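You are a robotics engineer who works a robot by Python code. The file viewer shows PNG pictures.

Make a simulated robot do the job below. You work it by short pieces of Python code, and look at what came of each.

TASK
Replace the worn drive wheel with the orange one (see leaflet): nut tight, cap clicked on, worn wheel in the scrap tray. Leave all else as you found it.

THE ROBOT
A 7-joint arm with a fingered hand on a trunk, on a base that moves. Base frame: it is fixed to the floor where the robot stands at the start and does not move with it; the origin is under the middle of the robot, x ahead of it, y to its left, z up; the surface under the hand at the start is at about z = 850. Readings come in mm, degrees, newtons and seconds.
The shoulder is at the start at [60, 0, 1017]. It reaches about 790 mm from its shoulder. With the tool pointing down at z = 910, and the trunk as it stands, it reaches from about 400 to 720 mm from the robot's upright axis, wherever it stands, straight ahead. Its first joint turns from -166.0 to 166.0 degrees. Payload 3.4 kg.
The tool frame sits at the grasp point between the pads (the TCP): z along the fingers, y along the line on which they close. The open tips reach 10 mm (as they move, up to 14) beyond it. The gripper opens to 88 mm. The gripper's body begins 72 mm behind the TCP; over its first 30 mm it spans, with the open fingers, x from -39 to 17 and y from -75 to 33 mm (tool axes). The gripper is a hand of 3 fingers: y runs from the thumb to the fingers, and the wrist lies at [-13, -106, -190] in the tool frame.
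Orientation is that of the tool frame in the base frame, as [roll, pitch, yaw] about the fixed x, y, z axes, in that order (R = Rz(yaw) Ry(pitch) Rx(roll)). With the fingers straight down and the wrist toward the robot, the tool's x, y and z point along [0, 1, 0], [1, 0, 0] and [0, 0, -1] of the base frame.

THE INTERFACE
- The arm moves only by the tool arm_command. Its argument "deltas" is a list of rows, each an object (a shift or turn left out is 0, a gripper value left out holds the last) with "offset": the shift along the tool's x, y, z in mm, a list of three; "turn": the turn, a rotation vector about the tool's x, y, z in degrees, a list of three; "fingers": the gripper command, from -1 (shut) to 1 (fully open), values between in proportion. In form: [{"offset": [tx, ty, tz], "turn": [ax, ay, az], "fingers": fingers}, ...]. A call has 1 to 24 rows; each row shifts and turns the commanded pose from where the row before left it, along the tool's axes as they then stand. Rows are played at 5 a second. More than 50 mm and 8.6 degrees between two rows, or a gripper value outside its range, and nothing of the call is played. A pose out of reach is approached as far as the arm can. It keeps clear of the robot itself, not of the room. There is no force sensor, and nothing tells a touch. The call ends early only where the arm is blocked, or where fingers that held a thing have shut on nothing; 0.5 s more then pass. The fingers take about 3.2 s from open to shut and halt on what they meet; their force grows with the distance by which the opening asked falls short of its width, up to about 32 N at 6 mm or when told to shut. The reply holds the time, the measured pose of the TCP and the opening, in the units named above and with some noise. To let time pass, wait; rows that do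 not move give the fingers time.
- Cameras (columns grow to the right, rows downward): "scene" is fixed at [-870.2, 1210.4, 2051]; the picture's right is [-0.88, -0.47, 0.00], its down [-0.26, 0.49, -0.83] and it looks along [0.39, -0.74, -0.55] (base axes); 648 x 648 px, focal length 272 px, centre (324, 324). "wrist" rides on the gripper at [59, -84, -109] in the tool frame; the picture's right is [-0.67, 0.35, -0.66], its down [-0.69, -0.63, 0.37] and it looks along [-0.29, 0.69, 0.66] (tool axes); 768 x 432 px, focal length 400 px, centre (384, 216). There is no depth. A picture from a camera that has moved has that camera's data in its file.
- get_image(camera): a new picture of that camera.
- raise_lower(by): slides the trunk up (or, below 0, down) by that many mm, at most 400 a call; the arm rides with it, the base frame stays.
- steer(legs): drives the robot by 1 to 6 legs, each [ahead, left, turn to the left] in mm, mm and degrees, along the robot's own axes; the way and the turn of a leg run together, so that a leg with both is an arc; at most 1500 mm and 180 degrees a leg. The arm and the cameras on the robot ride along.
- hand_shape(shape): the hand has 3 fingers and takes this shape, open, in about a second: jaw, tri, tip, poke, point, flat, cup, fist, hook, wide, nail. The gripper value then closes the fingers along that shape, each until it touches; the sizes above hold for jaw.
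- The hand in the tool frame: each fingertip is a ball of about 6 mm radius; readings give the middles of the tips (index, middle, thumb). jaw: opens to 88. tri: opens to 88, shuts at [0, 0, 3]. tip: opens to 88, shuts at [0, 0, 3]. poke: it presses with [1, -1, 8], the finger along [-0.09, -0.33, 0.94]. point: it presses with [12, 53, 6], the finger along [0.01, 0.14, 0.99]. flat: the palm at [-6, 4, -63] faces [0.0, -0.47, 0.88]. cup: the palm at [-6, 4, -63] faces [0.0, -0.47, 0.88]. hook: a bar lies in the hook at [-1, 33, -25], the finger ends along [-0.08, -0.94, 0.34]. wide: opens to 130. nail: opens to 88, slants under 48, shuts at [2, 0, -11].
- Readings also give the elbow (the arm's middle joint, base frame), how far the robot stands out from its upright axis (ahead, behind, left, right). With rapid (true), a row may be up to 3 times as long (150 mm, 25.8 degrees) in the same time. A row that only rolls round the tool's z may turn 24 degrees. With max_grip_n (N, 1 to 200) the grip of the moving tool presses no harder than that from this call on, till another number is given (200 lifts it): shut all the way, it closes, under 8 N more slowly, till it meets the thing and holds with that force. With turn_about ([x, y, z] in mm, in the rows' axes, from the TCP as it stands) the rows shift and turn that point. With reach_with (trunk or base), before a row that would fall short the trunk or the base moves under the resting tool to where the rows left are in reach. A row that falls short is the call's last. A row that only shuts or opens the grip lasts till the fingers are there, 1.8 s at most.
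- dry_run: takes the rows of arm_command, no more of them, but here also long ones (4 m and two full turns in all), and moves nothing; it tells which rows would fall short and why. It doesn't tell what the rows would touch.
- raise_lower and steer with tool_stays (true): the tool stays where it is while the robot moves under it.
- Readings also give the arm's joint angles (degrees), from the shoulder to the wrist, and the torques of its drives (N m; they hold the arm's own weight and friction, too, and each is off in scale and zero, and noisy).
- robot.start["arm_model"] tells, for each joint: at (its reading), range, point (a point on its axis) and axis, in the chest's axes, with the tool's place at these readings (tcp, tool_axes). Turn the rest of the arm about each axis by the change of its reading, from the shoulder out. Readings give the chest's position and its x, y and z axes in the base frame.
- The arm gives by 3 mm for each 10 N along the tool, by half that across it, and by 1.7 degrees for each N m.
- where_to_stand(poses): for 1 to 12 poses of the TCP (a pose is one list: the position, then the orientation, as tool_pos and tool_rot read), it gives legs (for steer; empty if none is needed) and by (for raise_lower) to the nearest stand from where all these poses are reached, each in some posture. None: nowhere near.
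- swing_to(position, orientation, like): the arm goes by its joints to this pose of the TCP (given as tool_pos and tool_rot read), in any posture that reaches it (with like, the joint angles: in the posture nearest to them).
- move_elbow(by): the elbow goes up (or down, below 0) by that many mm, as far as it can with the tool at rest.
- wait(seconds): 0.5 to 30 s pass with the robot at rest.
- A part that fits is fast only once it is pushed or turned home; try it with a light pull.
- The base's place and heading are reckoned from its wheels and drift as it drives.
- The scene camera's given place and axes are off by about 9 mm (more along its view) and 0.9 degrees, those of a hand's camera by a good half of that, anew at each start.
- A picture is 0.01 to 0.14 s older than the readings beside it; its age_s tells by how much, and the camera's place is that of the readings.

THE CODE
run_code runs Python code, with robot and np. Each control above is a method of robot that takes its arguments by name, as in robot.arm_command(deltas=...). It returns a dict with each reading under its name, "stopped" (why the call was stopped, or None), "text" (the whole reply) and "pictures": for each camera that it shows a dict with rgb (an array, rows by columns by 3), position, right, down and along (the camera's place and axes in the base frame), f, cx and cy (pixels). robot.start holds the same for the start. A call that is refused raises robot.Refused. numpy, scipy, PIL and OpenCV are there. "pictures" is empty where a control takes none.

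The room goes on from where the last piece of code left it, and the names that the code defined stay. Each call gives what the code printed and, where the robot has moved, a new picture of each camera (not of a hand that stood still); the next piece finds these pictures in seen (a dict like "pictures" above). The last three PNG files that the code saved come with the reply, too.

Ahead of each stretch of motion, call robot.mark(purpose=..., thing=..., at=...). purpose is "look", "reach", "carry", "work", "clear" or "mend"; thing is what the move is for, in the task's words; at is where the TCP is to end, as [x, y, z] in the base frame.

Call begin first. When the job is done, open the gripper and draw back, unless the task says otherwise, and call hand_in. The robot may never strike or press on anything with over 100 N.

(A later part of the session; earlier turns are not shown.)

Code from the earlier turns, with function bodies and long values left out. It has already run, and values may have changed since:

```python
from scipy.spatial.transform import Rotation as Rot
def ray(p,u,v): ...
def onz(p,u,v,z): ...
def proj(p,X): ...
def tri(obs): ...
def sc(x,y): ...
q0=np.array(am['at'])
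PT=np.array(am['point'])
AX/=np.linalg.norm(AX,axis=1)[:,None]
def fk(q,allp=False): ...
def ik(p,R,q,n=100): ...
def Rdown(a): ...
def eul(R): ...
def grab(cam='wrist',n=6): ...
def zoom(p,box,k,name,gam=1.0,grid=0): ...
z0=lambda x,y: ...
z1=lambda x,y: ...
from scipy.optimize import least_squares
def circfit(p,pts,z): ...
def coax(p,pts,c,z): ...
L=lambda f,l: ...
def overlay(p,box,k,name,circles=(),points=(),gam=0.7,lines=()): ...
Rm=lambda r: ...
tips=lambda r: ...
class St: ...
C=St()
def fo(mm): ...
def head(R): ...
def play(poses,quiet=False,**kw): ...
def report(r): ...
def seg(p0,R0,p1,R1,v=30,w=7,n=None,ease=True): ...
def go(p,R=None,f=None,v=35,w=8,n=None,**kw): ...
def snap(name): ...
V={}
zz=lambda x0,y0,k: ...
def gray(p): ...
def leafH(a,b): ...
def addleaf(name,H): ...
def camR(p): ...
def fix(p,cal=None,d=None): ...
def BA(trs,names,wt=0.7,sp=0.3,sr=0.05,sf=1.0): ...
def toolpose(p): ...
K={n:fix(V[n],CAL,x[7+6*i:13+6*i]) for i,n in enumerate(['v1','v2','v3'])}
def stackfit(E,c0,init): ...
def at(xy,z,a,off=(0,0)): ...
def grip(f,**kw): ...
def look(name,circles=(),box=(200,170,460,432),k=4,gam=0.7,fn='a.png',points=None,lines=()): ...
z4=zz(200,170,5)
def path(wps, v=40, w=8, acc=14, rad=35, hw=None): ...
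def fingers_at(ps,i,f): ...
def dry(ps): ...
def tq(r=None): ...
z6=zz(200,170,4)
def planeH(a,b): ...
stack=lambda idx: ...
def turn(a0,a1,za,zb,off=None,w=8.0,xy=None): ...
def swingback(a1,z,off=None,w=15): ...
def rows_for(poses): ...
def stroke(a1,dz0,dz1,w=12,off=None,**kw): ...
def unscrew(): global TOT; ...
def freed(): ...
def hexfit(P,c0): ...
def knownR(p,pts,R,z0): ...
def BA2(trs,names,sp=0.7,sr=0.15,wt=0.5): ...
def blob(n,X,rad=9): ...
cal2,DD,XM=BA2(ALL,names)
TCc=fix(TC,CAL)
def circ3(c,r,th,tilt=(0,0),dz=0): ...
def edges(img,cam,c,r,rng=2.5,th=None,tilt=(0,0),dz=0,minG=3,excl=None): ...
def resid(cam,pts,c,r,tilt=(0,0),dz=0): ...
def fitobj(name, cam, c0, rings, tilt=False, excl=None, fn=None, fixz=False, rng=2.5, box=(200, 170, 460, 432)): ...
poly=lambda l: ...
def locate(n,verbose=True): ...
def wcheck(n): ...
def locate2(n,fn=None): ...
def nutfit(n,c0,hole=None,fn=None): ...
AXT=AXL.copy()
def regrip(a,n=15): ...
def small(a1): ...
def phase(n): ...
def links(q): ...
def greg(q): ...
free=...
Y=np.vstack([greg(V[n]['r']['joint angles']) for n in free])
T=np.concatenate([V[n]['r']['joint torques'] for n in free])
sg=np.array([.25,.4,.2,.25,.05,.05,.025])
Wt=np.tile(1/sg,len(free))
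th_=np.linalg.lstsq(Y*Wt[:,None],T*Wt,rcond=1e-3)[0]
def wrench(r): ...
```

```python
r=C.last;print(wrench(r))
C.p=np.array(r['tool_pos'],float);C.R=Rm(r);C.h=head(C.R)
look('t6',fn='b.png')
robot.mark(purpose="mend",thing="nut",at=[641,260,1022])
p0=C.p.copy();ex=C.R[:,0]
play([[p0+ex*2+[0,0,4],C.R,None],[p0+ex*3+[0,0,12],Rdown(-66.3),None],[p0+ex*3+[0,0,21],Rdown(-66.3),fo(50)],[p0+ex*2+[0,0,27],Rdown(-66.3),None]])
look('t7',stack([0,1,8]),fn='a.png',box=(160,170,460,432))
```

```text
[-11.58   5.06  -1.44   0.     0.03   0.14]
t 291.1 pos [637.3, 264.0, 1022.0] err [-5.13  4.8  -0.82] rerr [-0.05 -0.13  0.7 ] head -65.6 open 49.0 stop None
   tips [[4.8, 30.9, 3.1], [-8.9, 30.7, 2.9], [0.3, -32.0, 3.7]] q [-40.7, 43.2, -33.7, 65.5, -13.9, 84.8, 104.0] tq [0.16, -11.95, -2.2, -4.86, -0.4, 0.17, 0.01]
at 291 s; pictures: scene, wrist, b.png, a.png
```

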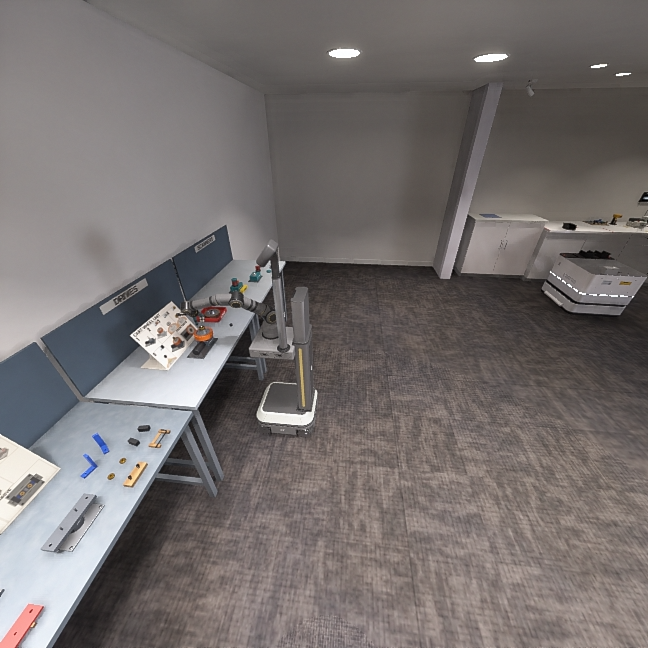

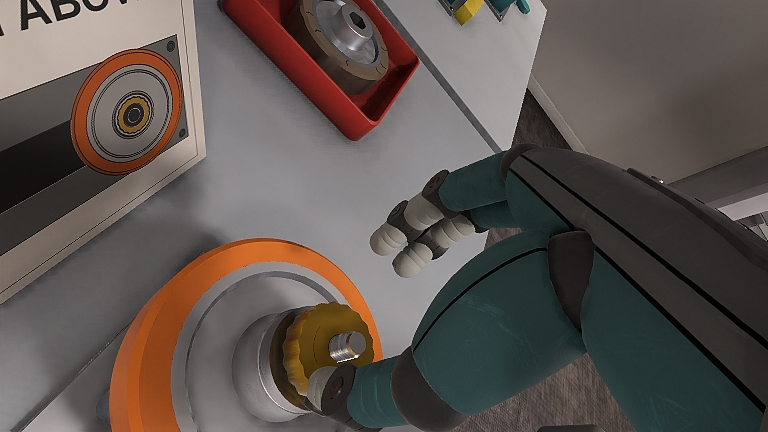

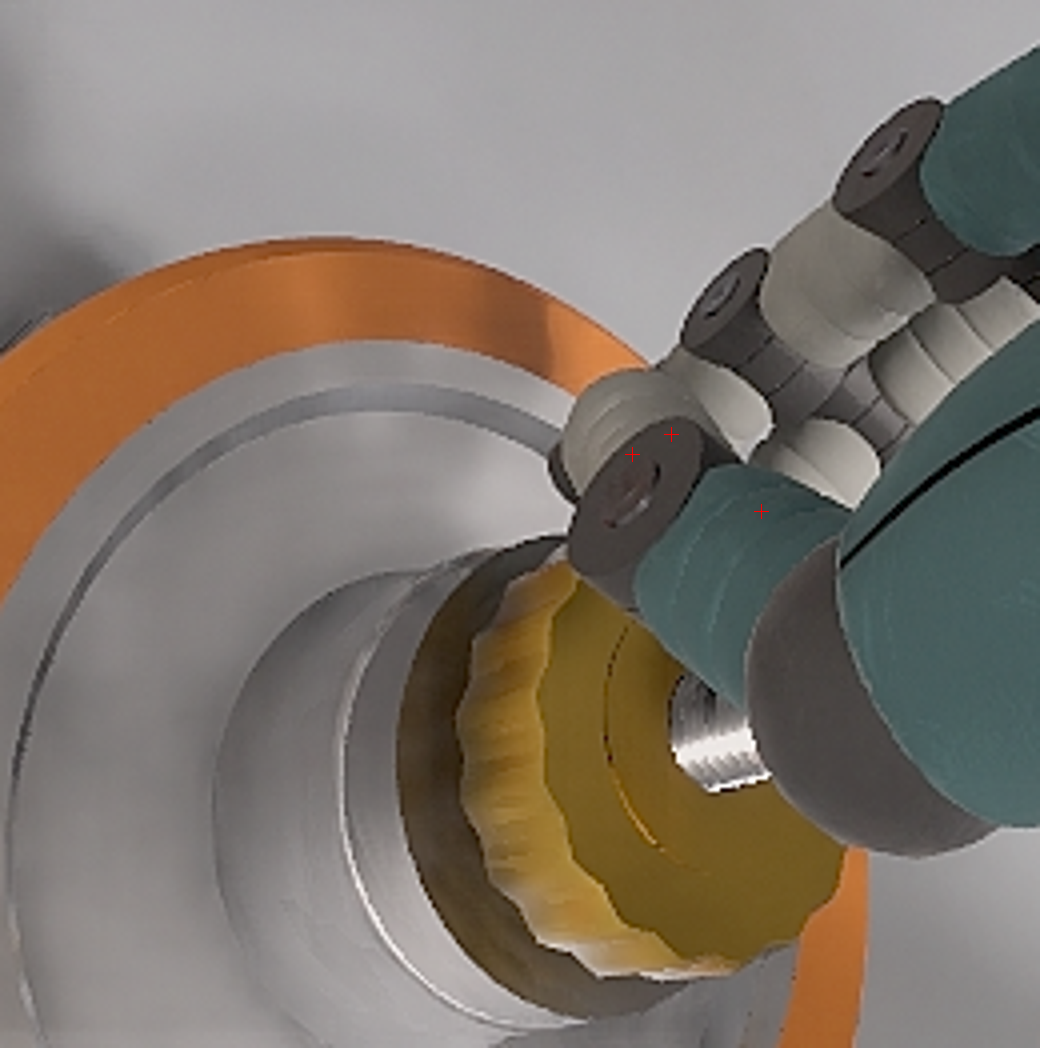

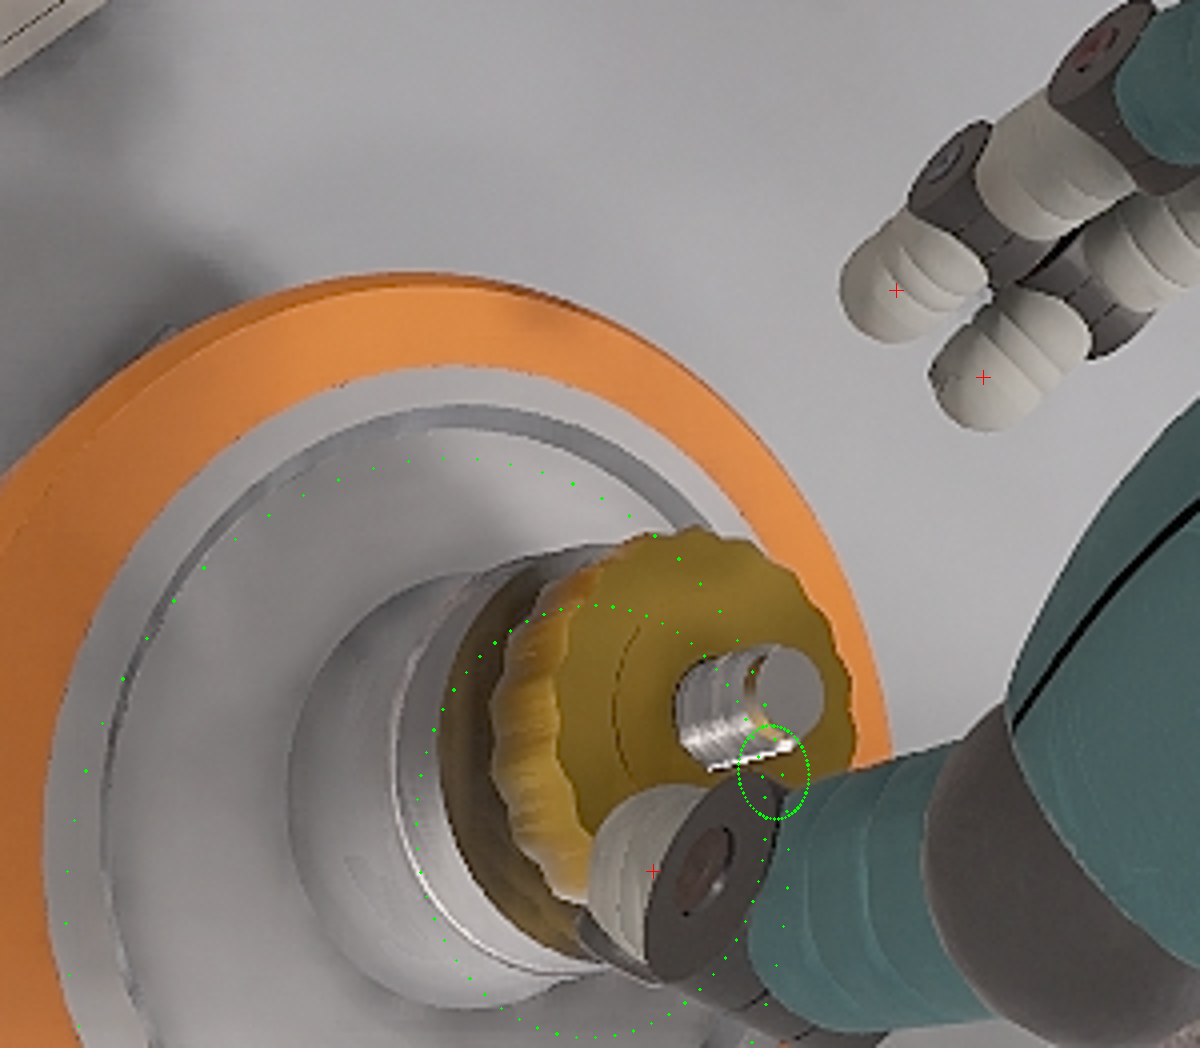

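```python
import re,ast
def drytips(off):
    t=robot.dry_run(deltas=[dict(offset=list(map(float,off)))])['text']
    return np.array(ast.literal_eval(re.search(r'frame\): (\[\[.*\]\])',t).group(1)))
b=drytips([0,0,0]);print(b)
Rc=np.array([(drytips(1500*e).mean(0)-drytips(-1500*e).mean(0))/3000 for e in np.eye(3)]).T;print(np.round(Rc,4).tolist())
u_,_,vt=np.linalg.svd(Rc);Rc=u_@vt
pc=b.mean(0)-Rc@np.mean(C.last['fingertips'],0);print(pc,eul(Rc),C.last['tool_pos'],C.last['tool_rot'])
```

```text
[[ 655.  237. 1018.]
 [ 643.  232. 1018.]
 [ 625.  293. 1018.]]
[[0.9128, 0.4084, -0.0012], [0.4083, -0.9129, 0.001], [-0.0007, -0.0017, -1.0]]
[ 638.13  263.52 1021.25] [-179.91    0.04   24.1 ] [637.3, 264.0, 1022.0] [179.9, -0.1, 24.4]
at 291 s; pictures: scene, wrist
```

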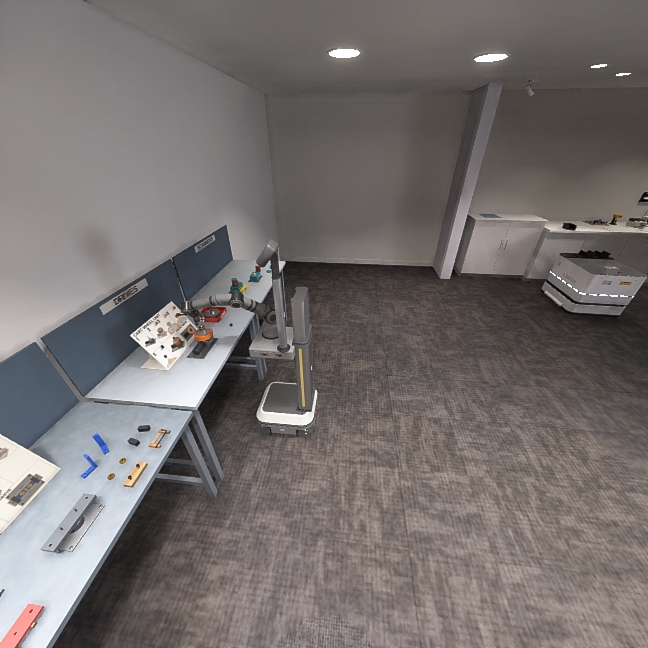

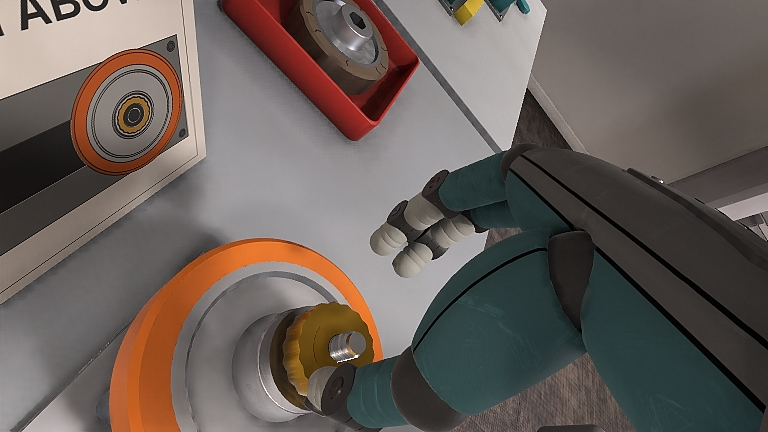

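```python
C.p=pc-[0.7,-0.5,0];C.R=Rc;C.h=head(Rc)
V['t7']['cmd']=(C.p.copy(),C.R.copy())
def phase2(n,ex):
    P,R=locate2(n);k=K[n]
    e=edges(V[n]['rgb'],k,[*AXT,997.3],18.0,3.0,np.linspace(0,2*np.pi,360,endpoint=False),minG=4,excl=ex)
    Q0=np.array([onz(k,u,v,997.3)[:2] for u,v in e])
    def f(y):
        Q=Q0-y[:2];return np.linalg.norm(Q,axis=1)-y[2]-0.37*np.cos(18*(np.arctan2(Q[:,1],Q[:,0])-np.radians(y[3])))
    s_=min([least_squares(f,np.r_[AXT,18,ph],loss='cauchy',f_scale=.12) for ph in(0,7,14)],key=lambda a:a.cost);print(n,s_.x,s_.x[3]%20,np.median(np.abs(s_.fun)))
ex0=[poly([(440,790),(480,670),(830,660),(850,600),(1040,400),(1040,1048),(440,1048)])]
for n in('v10','v11','t2','t4','t5'): phase2(n,ex0)
phase2('t6',[poly([(540,500),(1040,500),(1040,880),(830,870),(560,600)])])
phase2('t7',[poly([(410,860),(460,770),(1040,700),(1040,1048),(410,1048)])])
```

```text
v10 dev [1.57 1.43 2.78 0.4  0.94 0.  ] 126 0.06409961193514196
v10 [626.97 266.97  18.18  -6.36] 13.636807310947898 0.0670117504732417
v11 dev [1.68 1.34 3.31 0.51 0.96 0.  ] 106 0.05349209067990637
v11 [626.81 266.77  18.25  13.54] 13.539889412393832 0.106474250135082
t2 dev [ 2.35  0.9  -1.36 -0.   -0.26 -0.  ] 124 0.037727040243481724
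t2 [626.87 267.53  17.96   4.62] 4.621611765062189 0.06289788755145015
t4 dev [ 2.15  3.12 -1.1  -0.05 -0.37  0.  ] 120 0.041379574226123594
t4 [626.33 267.88  17.96  22.76] 2.7629659594264133 0.03870395343408213
t5 dev [ 3.84  3.36 -1.03  0.13 -0.37 -0.  ] 119 0.04565243121368212
t5 [626.46 267.82  17.91   9.73] 9.72552943455598 0.054782349342376704
t6 dev [ 0.35  1.5  -0.17 -0.05 -0.09 -0.  ] 99 0.03550894636402546
t6 [626.71 267.88  17.96  10.56] 10.557962608905953 0.061885202737225545
t7 dev [ 0.41  0.99  0.97 -0.05 -0.25 -0.  ] 121 0.04415008628178896
t7 [626.76 267.65  17.96  10.71] 10.707749447294004 0.06238006535063095
at 291 s; pictures: none, as the robot has not moved
```

```python
for z in (1015,1015.5,1016): fitobj('v4',K['v4'],[*AXT,z],[(12,0,None)],fixz=True)
fitobj('v3',K['v3'],[*AXT,1015.5],[(12,0,None)],fixz=True)
xc,_=fitobj('v9',TCc,onz(TCc,*z6(714,562),-4.5),[(12.05,0,None)])
capxy=(np.array([641.2,10.1,862.6])+Rdown(0)@xc[:3])[:2]-[0.7,-0.5];print(capxy)
OC=(-2.0,-1.3)
robot.mark(purpose="reach",thing="cap",at=[640,10,863])
C.h=head(C.R)
ps=path([([640,170,1035],-48),(at(capxy,960,-25,OC),-25),(at(capxy,863,-25,OC),-25)],rad=45)
ps[0][2]=fo(44)
dry(ps);play(ps);look('c1',fn='a.png')
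```

```text
v4 pose [ 626.05  266.48 1015.      0.      0.  ] radii [12.05] n [116] mad 0.026
v4 pose [ 625.79  266.88 1015.5     0.      0.  ] radii [11.99] n [116] mad 0.026
v4 pose [ 625.53  267.27 1016.      0.      0.  ] radii [11.94] n [116] mad 0.026
v3 pose [ 625.9   266.95 1015.5     0.      0.  ] radii [11.97] n [104] mad 0.050
v9 pose [-2.6  -0.72 -3.27  0.    0.  ] radii [12.05] n [112] mad 0.027
[639.78   8.  ]
every row is in reach
fingertips at the last pose, as now bent (base frame): [[673.0, 0.0, 860.0], [667.0, -12.0, 860.0], [613.0, 22.0, 860.0]]
t 295.0 pos [642.4, 10.3, 864.3] err [0.6  1.04 1.3 ] rerr [-0.09  0.04  0.1 ] head -24.9 open 42.6 stop None
   tips [[5.3, 27.0, 3.9], [-10.3, 28.3, 3.9], [-0.4, -28.2, 2.6]] q [-26.2, 31.9, -45.8, 126.2, -35.1, 0.0, 73.9] tq [-0.13, -7.25, -2.39, -2.99, 0.11, -0.24, 0.05]
at 295 s; pictures: scene, wrist, a.png
```

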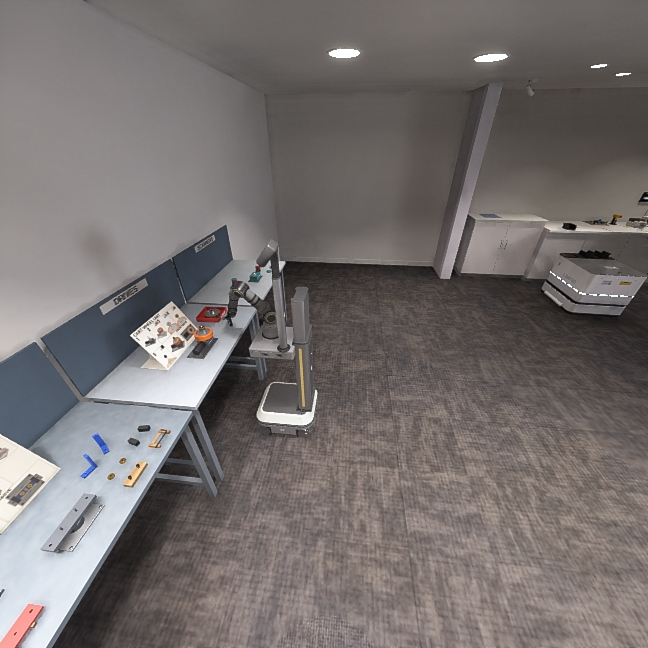

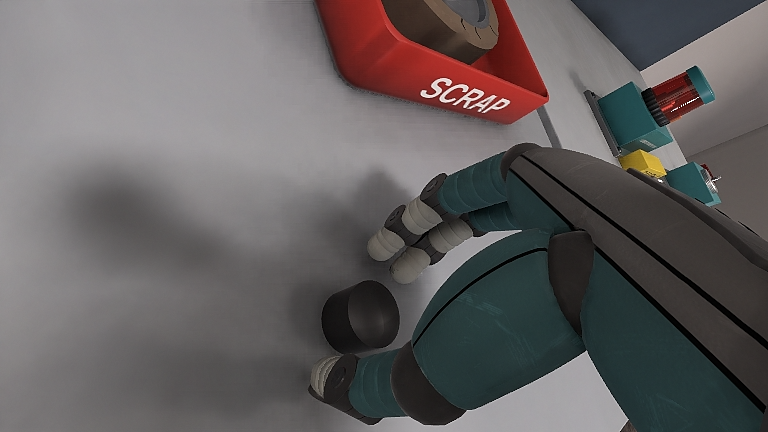

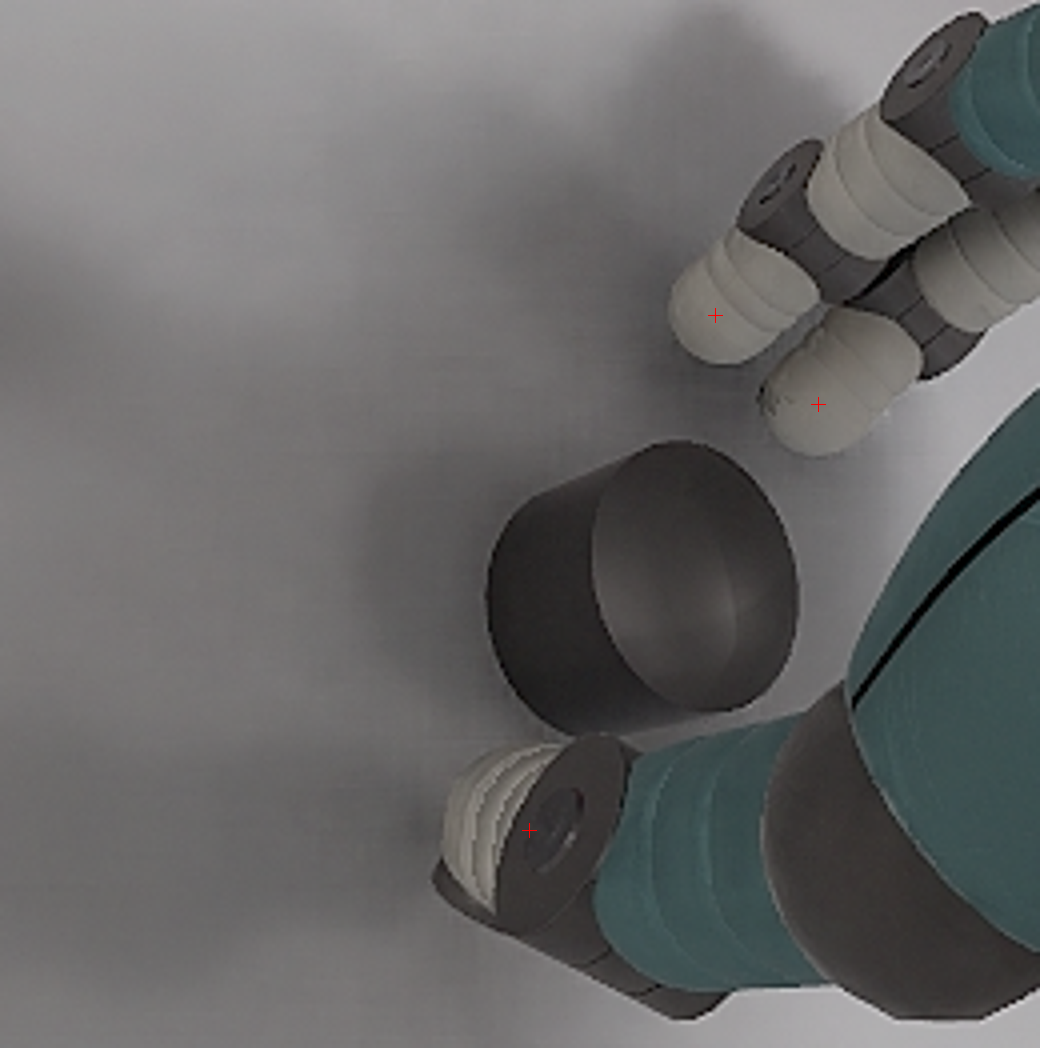

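```python
grip(-1,max_grip_n=18);look('c2',fn='b.png')
robot.mark(purpose="carry",thing="cap",at=[627,269,1013])
ps=path([(np.r_[C.p[:2],960],-25),([632,150,1050],-22),(at(AXT,1050,-20,OC),-20),(at(AXT,1028.5,-20,OC),-20)],rad=45,acc=12)
play(ps);look('c3',stack([0,8]),fn='a.png')
P,R=locate('c3');print('stud top in tool',R.T@(np.r_[AXT,1009.5]-P))
P,R=locate2('c3');print('stud top in tool',R.T@(np.r_[AXT,1009.5]-P))
```

```text
t 296.7 pos [642.2, 10.5, 864.0] err [0.4  1.24 1.  ] rerr [-0.18  0.08  0.1 ] head -24.9 open 15.3 stop None
   tips [[5.6, 12.2, 2.4], [-10.0, 13.4, 3.5], [0.1, -16.4, 2.6]] q [-26.3, 32.0, -45.8, 126.2, -35.0, 0.0, 73.9] tq [0.14, -7.62, -2.24, -3.35, 0.04, -0.16, 0.03]
t 300.1 pos [628.4, 269.2, 1028.0] err [ 0.14  0.62 -0.5 ] rerr [-0.1  -0.28 -0.1 ] head -20.1 open 13.8 stop None
   tips [[6.2, 12.4, 3.0], [-10.0, 12.6, 3.9], [0.9, -15.3, 2.9]] q [-44.1, 21.2, -28.6, 94.7, -29.0, 51.3, 77.0] tq [0.09, -9.26, -1.26, -4.72, -0.34, -0.22, 0.05]
c3 dev [-0.66 -0.03 -0.13  0.04 -0.17 -0.17] n 20 med 0.07765142775741651
stud top in tool [-1.78 -0.74 18.86]
c3 dev [-0.65  0.94  0.52 -0.06 -0.26 -0.  ] 145 0.03530898251229786
stud top in tool [-2.67 -0.46 19.52]
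at 300 s; pictures: scene, wrist, b.png, a.png
```

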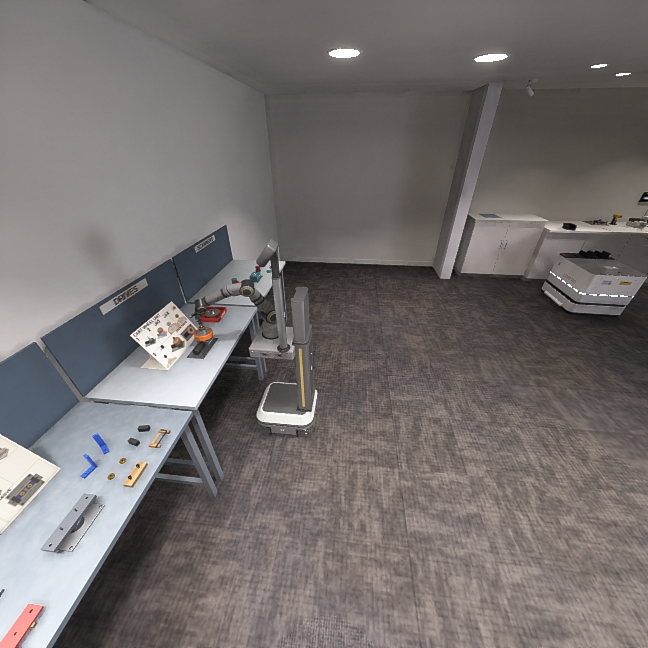

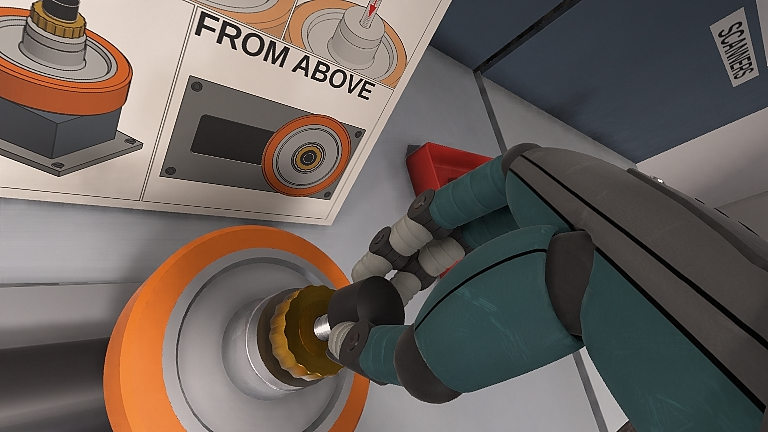

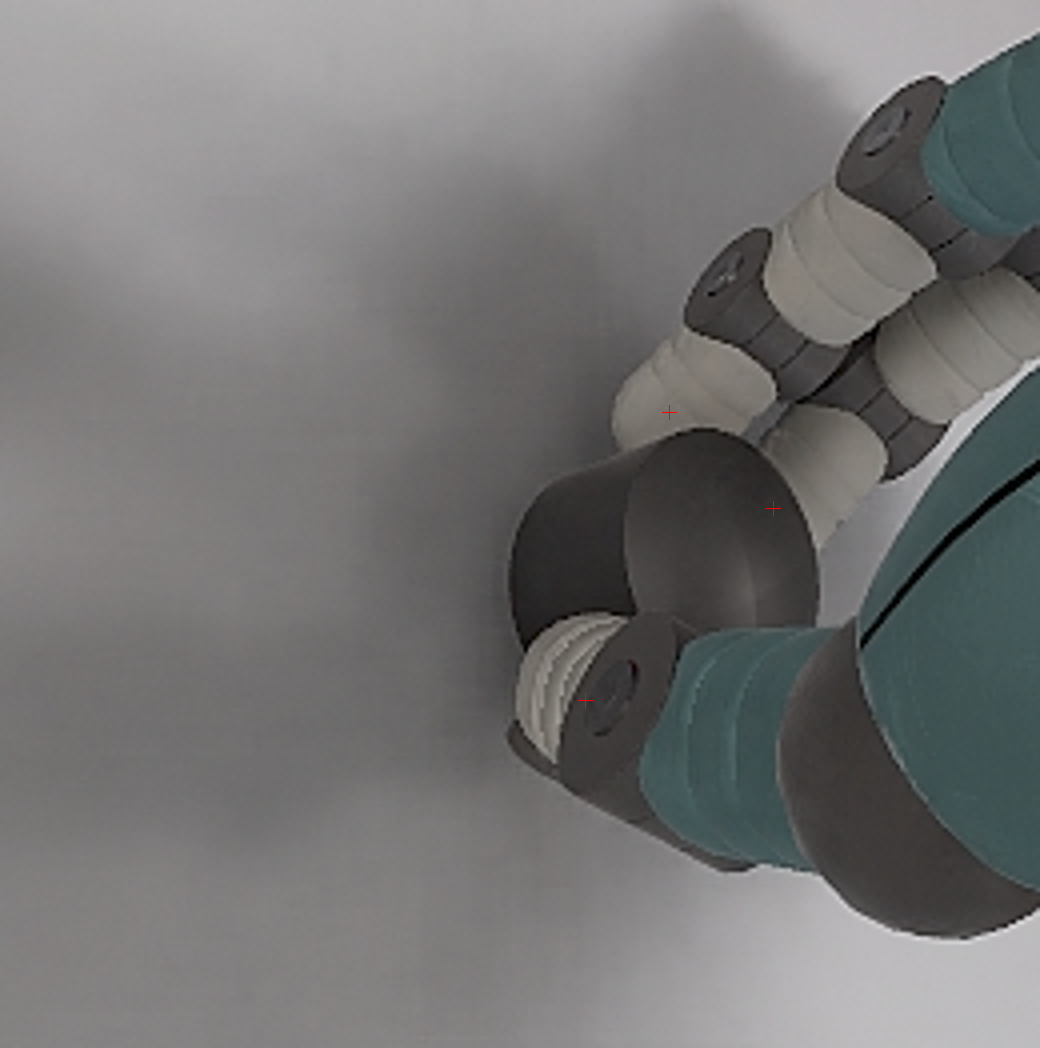

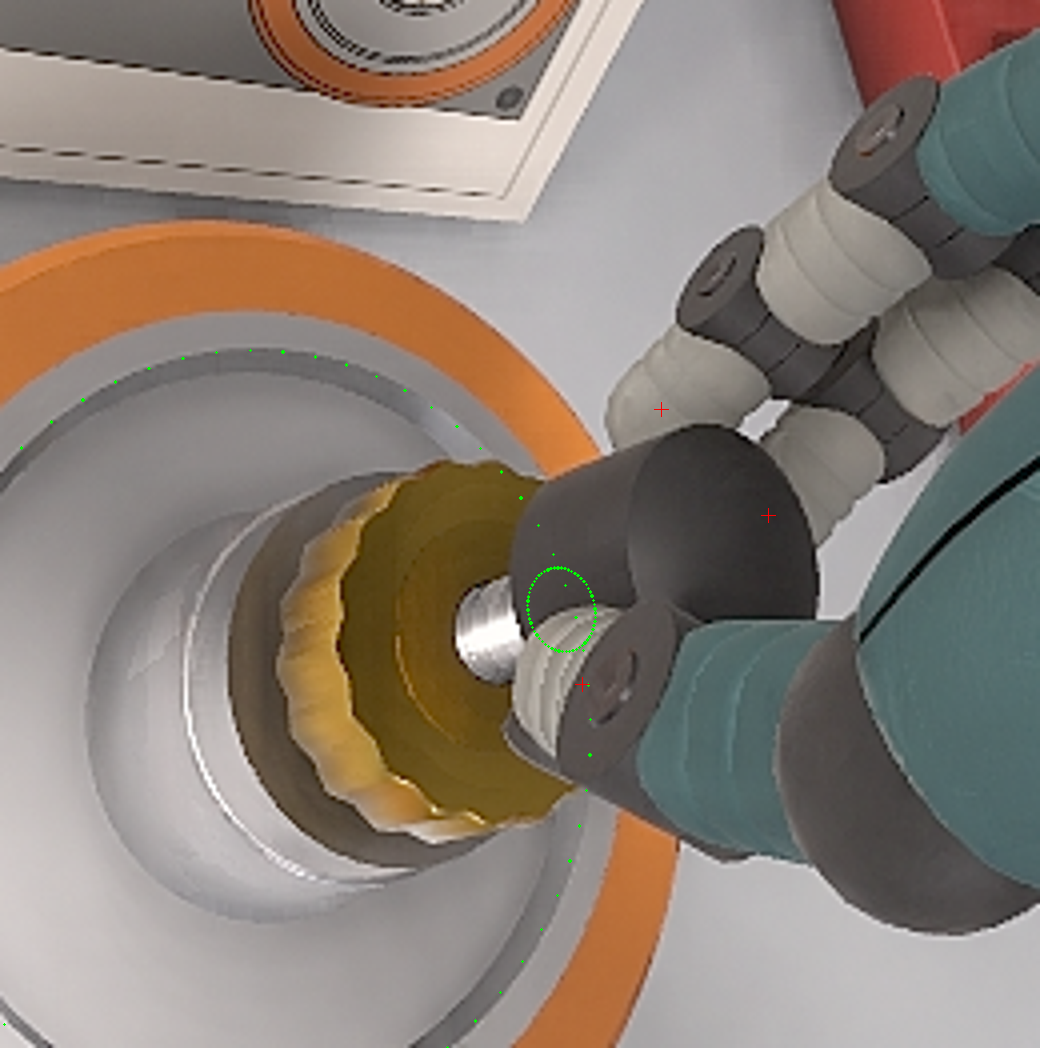

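```python
thb=np.radians(np.linspace(-135,30,60))
EXC=[poly([(480,700),(520,620),(600,590),(700,590),(850,605),(1040,400),(1040,1048),(440,1048)])]
for dz in(16.5,17,17.5):
    fitobj('c1',TCc,onz(TCc,*z6(696,576),-2.5),[(12,0,None),(12,dz,thb)],tilt=True)
    fitobj('v4',TCc,onz(TCc,*z4(885,681),-3.2),[(12,0,None),(12,dz,thb)],tilt=True)
for n in('v6','c2','c3'):
    xc,_=fitobj(n,TCc,onz(TCc,*z6(726 if n=='v6' else 722,565 if n=='v6' else 558),-2.0),[(12,0,None),(12,17,thb)],tilt=True,excl=EXC,fn='a.png',rng=3)
    print('   bottom centre',circ3(xc[:3],0,np.zeros(1),xc[3:],17)[0])
```

```text
c1 pose [-2.5  -1.91 -1.59 -0.6  -0.29] radii [12. 12.] n [113, 57] mad 0.050
v4 pose [-1.49  0.56 -2.68 -0.14 -0.17] radii [12. 12.] n [115, 45] mad 0.057
c1 pose [-2.94 -1.36 -0.84 -1.17 -0.61] radii [12. 12.] n [112, 53] mad 0.093
v4 pose [-1.05 -0.02 -3.44  0.41  0.25] radii [12. 12.] n [115, 38] mad 0.031
c1 pose [-2.09 -2.4  -2.27  0.05 -0.19] radii [12. 12.] n [113, 9] mad 0.027
v4 pose [-1.3   0.32 -2.99  0.07  0.03] radii [12. 12.] n [115, 39] mad 0.033
v6 pose [-4.27  0.44 -3.06  0.39 -0.98] radii [12. 12.] n [67, 26] mad 0.043
   bottom centre [-4.56  0.33 13.94]
c2 pose [-4.4   1.67 -1.17  0.54  1.38] radii [12. 12.] n [67, 30] mad 0.039
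   bottom centre [-3.99  1.51 15.82]
c3 pose [-4.23  1.89 -1.45  0.66  2.51] radii [12. 12.] n [68, 29] mad 0.045
   bottom centre [-3.48  1.69 15.53]
at 300 s; pictures: a.png
```

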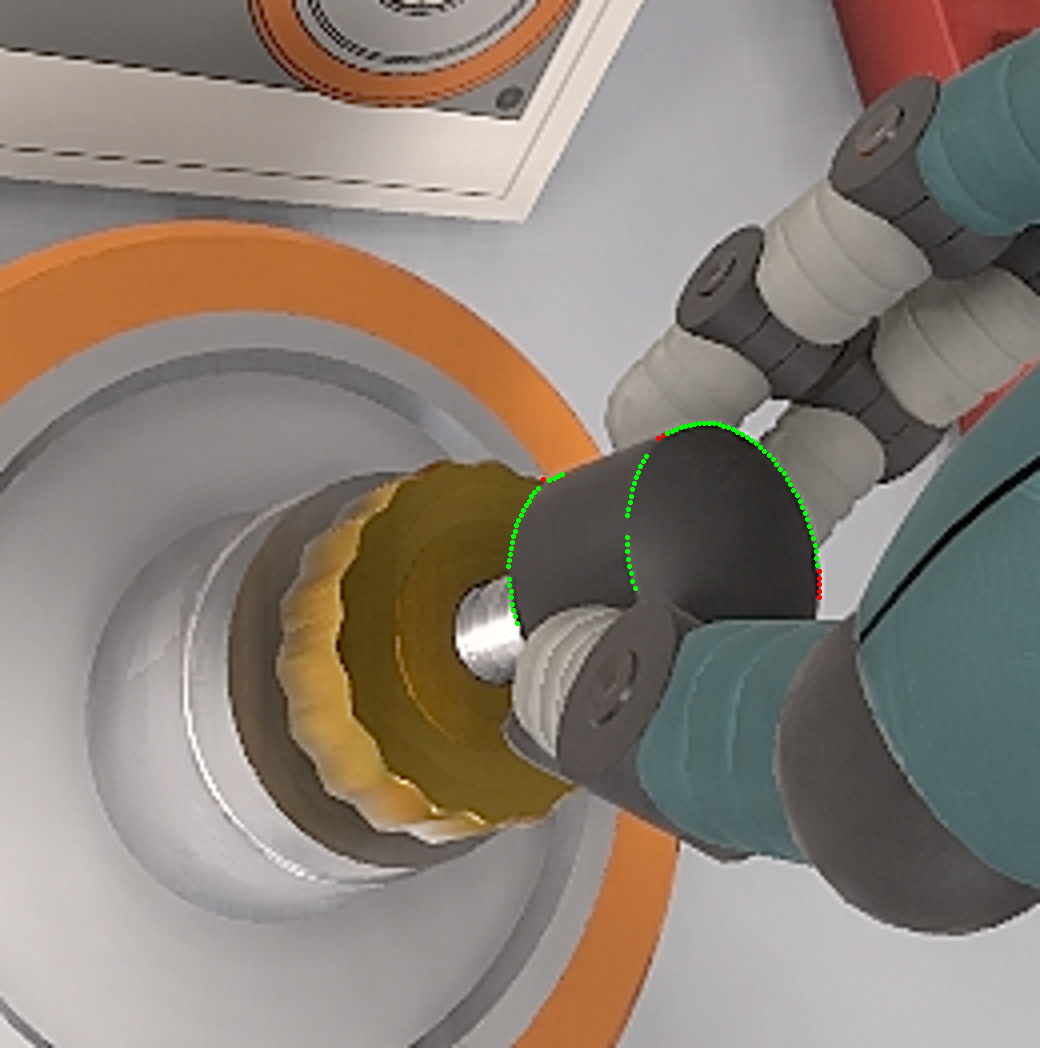

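```python
thb2=np.radians(np.linspace(-110,5,60))
def capprof(n,uv,zs=(-1,-2,-3,-4,-5),excl=EXC):
    img=V[n]['rgb'];x,_=fitobj(n,TCc,onz(TCc,*z6(*uv),-3.0),[(12,0,None),(12,17,thb2)],tilt=True,excl=excl,rng=3)
    e1=edges(img,TCc,x[:3],12,1.5,None,x[3:],0,excl=excl);e2=edges(img,TCc,x[:3],12,1.5,thb2,x[3:],17,excl=excl)
    for z in zs:
        f=lambda y:np.r_[resid(TCc,e1,[y[0],y[1],z],12,y[2:]),resid(TCc,e2,[y[0],y[1],z],12,y[2:],17)]
        s_=least_squares(f,np.r_[onz(TCc,*proj(TCc,x[:3]),z)[:2],x[3:]],loss='soft_l1',f_scale=.1)
        print('   z',z,s_.x,'cost %.3f'%s_.cost,'bottom',circ3([s_.x[0],s_.x[1],z],0,np.zeros(1),s_.x[2:],17)[0])
capprof('v5',(714,555));capprof('c1',(696,576),excl=None);capprof('c2',(722,562));capprof('c3',(723,558))
P5=V['v5']['cmd'][0]+DD['v5'][:3];R5=Rot.from_rotvec(DD['v5'][3:],degrees=True).as_matrix()@V['v5']['cmd'][1]
print('v5 axis',R5.T@(np.r_[AXT,1015.5]-P5))
P,R=locate('c3')
overlay(K['c3'],(240,230,420,400),6,'a.png',circles=[(*AXT,998,5.2),(*AXT,998,12.1),(*AXT,1009.5,4)])
fitobj('c3',K['c3'],[*AXT,998],[(12.1,0,np.radians(np.linspace(60,190,60)))],fixz=True,rng=1.5)
fitobj('v6',K['v6'],[*AXT,998],[(12.1,0,np.radians(np.linspace(60,190,60)))],fixz=True,rng=1.5)
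fitobj('v6',K['v6'],[*AXT,1009.5],[(4,0,None)],fixz=True,rng=1.5)
```

```text
v5 pose [-1.5  -1.4  -4.97  0.24  0.78] radii [12. 12.] n [67, 18] mad 0.029
   z -1 [-3.4   1.75 -1.44 -0.  ] cost 1.946 bottom [-3.4   2.17 15.99]
   z -2 [-2.91  0.94 -1.1   0.34] cost 1.408 bottom [-2.81  1.26 15.  ]
   z -3 [-2.42  0.13 -0.76  0.67] cost 0.882 bottom [-2.22  0.36 14.  ]
   z -4 [-1.94 -0.66 -0.34  0.84] cost 0.390 bottom [-1.69 -0.56 13.  ]
   z -5 [-1.48 -1.43  0.24  0.82] cost 0.118 bottom [-1.24 -1.5  12.  ]
c1 pose [-3.02 -1.28 -0.7  -1.09 -0.84] radii [12. 12.] n [113, 60] mad 0.084
   z -1 [-2.86 -1.46 -1.09 -0.89] cost 0.856 bottom [-3.12 -1.14 15.99]
   z -2 [-2.37 -2.07 -1.21 -1.04] cost 1.613 bottom [-2.67 -1.72 14.99]
   z -3 [-1.9  -2.66 -1.47 -1.29] cost 2.905 bottom [-2.28 -2.22 13.99]
   z -4 [-1.44 -3.24 -1.77 -1.53] cost 4.329 bottom [-1.9  -2.71 12.99]
   z -5 [-0.98 -3.82 -2.05 -1.77] cost 5.778 bottom [-1.5  -3.21 11.98]
c2 pose [-4.33  1.6  -1.31  1.    1.06] radii [12. 12.] n [67, 30] mad 0.053
   z -1 [-4.47  1.83  0.82  1.08] cost 0.264 bottom [-4.14  1.59 16.  ]
   z -2 [-4.01  1.11  1.67  0.76] cost 0.315 bottom [-3.78  0.61 14.99]
   z -3 [-3.53  0.35  2.35  0.61] cost 0.733 bottom [-3.35 -0.35 13.98]
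   z -4 [-3.07 -0.41  2.97  0.37] cost 1.250 bottom [-2.96 -1.29 12.98]
   z -5 [-2.6  -1.17  3.55  0.14] cost 1.780 bottom [-2.56 -2.22 11.97]
c3 pose [-4.29  1.99 -1.32  0.53  2.56] radii [12. 12.] n [68, 30] mad 0.042
   z -1 [-4.43  2.23  0.32  2.58] cost 0.354 bottom [-3.66  2.13 15.98]
   z -2 [-3.98  1.5   1.16  2.25] cost 0.348 bottom [-3.31  1.15 14.98]
   z -3 [-3.51  0.73  1.84  2.15] cost 0.653 bottom [-2.87  0.18 13.98]
   z -4 [-3.04 -0.04  2.45  2.  ] cost 1.147 bottom [-2.44 -0.77 12.97]
   z -5 [-2.57 -0.81  3.01  1.79] cost 1.685 bottom [-2.04 -1.7  11.97]
v5 axis [-1.03 -0.53 -4.09]
c3 dev [-0.49 -0.14 -0.16  0.04 -0.15 -0.14] n 20 med 0.08614521780327777
c3 pose [625.67 267.57 998.     0.     0.  ] radii [11.69] n [44] mad 0.052
v6 pose [625.64 267.87 998.     0.     0.  ] radii [11.46] n [45] mad 0.141
v6 pose [ 625.93  267.05 1009.5     0.      0.  ] radii [3.96] n [105] mad 0.034
at 300 s; pictures: a.png
```

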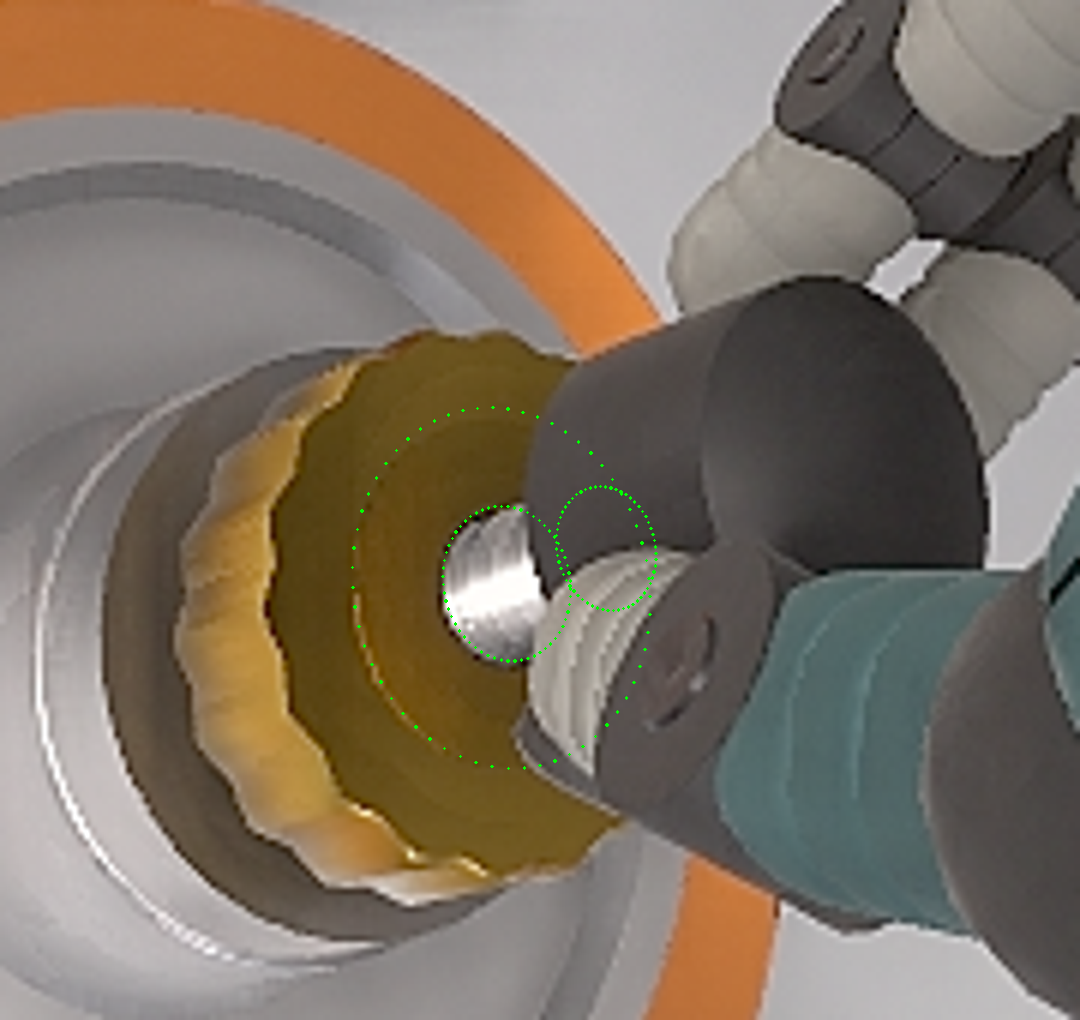

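```python
cb=np.array([-2.7,0.6,15.0])
B0=C.p+C.R@cb+C.R@[0.7,-1.7,0]
Rn=C.R@Rot.from_rotvec([-0.9,-1.5,0],degrees=True).as_matrix()
capat=lambda d:[B0-[0,0,d]-Rn@cb,Rn,None]
play([capat(d) for d in(0.7,1.5,2.7,4,5.3,6.6,8)]);print(wrench(C.last))
look('c4',stack([0,8]),fn='a.png');P,R=locate('c4');print('stud top in tool',R.T@(np.r_[625.9,267.05,1009.5]-P))
capprof('c4',(723,558),zs=(-2,-3))
```

```text
t 301.7 pos [628.1, 270.2, 1022.1] err [ 1.29 -0.07  1.69] rerr [-0.1  -0.28 -0.18] head -20.2 open 13.8 stop None
   tips [[6.2, 12.4, 3.0], [-10.0, 12.6, 3.9], [0.9, -15.3, 2.9]] q [-44.8, 22.7, -28.7, 94.6, -30.1, 51.6, 78.2] tq [0.12, -8.36, -1.31, -4.49, -0.29, -0.19, 0.04]
[ 0.74 -0.01 -1.67 -0.01 -0.01  0.  ]
c4 dev [ 0.1   0.02  0.33  0.08 -0.11 -0.17] n 18 med 0.08826244337667545
stud top in tool [-3.12 -0.02 11.32]
c4 pose [-4.02  1.79 -1.8   1.03  1.72] radii [12. 12.] n [67, 31] mad 0.058
   z -2 [-3.92  1.64  1.16  1.68] cost 0.328 bottom [-3.43  1.3  14.99]
   z -3 [-3.45  0.88  1.87  1.62] cost 0.580 bottom [-2.97  0.32 13.98]
at 302 s; pictures: scene, wrist, a.png
```

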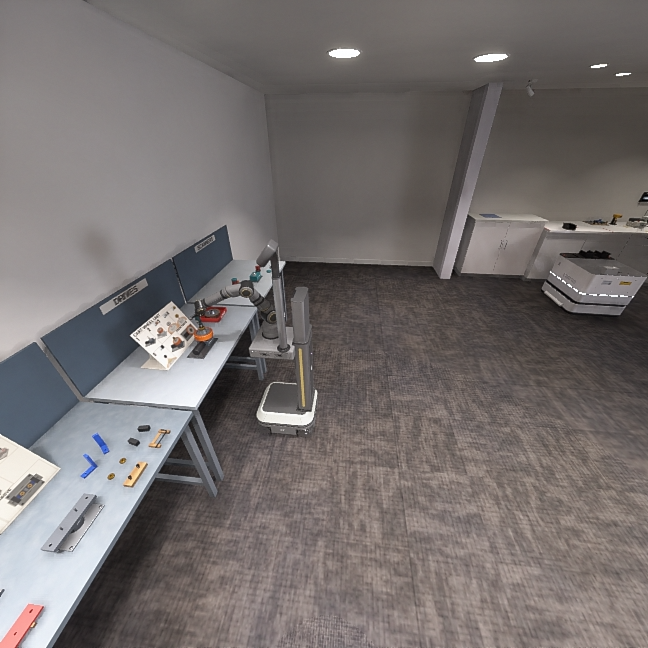

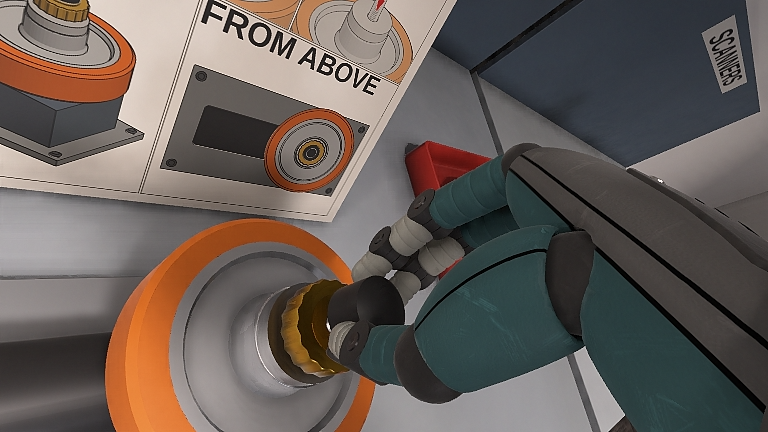

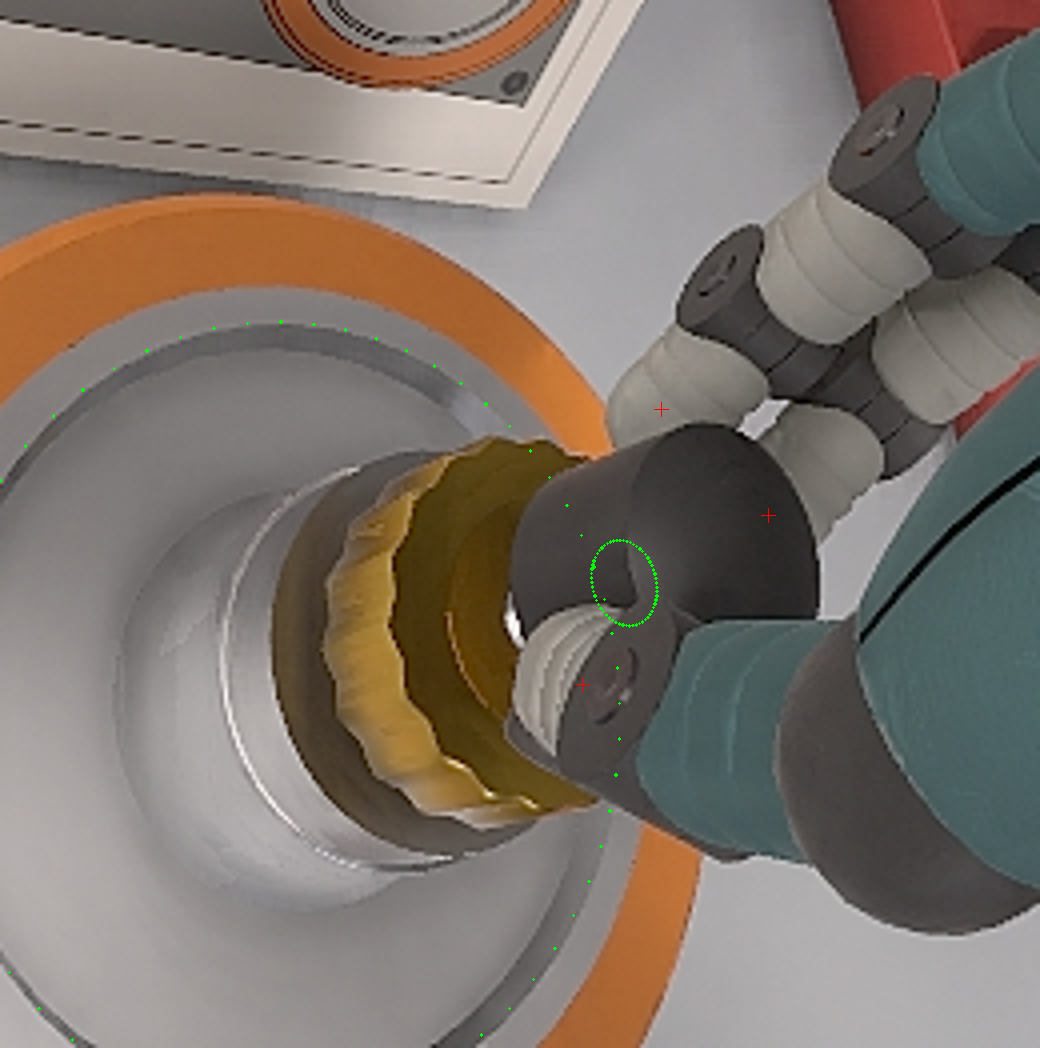

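```python
robot.mark(purpose="work",thing="cap",at=[627,270,1012])
B0=B0+C.R@[0,-0.4,0]
play([capat(d) for d in(10,12,14,15.5,17)]);print(wrench(C.last))
def capz(n):
    P,R=locate(n);print('stud top in tool',R.T@(np.r_[625.9,267.05,1009.5]-P))
    x,_=fitobj(n,TCc,onz(TCc,*z6(723,558),-3.0),[(12,0,None),(12,17,thb2)],tilt=True,excl=EXC,rng=3.5)
    uv=proj(TCc,x[:3]);r=least_squares(lambda z:proj(K[n],[625.8,266.9,z[0]])-uv,[1015.]);print('cap top z',r.x,r.fun)
look('c5',stack([0,4]),fn='a.png');capz('c5');capz('v5')
```

```text
t 303.1 pos [627.8, 270.1, 1012.3] err [ 1.37 -0.31  0.89] rerr [-0.1  -0.28 -0.18] head -20.2 open 14.6 stop None
   tips [[5.3, 12.2, 2.4], [-9.0, 13.8, 3.6], [0.9, -14.6, 1.9]] q [-44.9, 23.4, -28.8, 95.4, -30.4, 50.3, 79.2] tq [-0.25, -8.01, -0.41, -4.15, 0.12, -0.24, 0.01]
[-0.42  0.96 -3.11  0.03  0.04  0.03]
c5 dev [ 0.37 -0.36  0.07  0.11 -0.24 -0.17] n 16 med 0.10508221805105222
stud top in tool [-3.08  0.15  2.05]
c5 pose [-4.2   1.96 -2.39  1.14  0.91] radii [12. 12.] n [68, 29] mad 0.043
cap top z [1015.88] [0.39 1.17]
v5 dev [ 0.61  0.35 -0.33 -0.05  0.05 -0.17] n 18 med 0.06814387407537323
stud top in tool [-1.59 -0.96  1.67]
v5 pose [-1.49 -1.41 -4.98  0.24  0.79] radii [12. 12.] n [67, 18] mad 0.029
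cap top z [1015.63] [-0.02 -0.06]
at 303 s; pictures: scene, wrist, a.png
```

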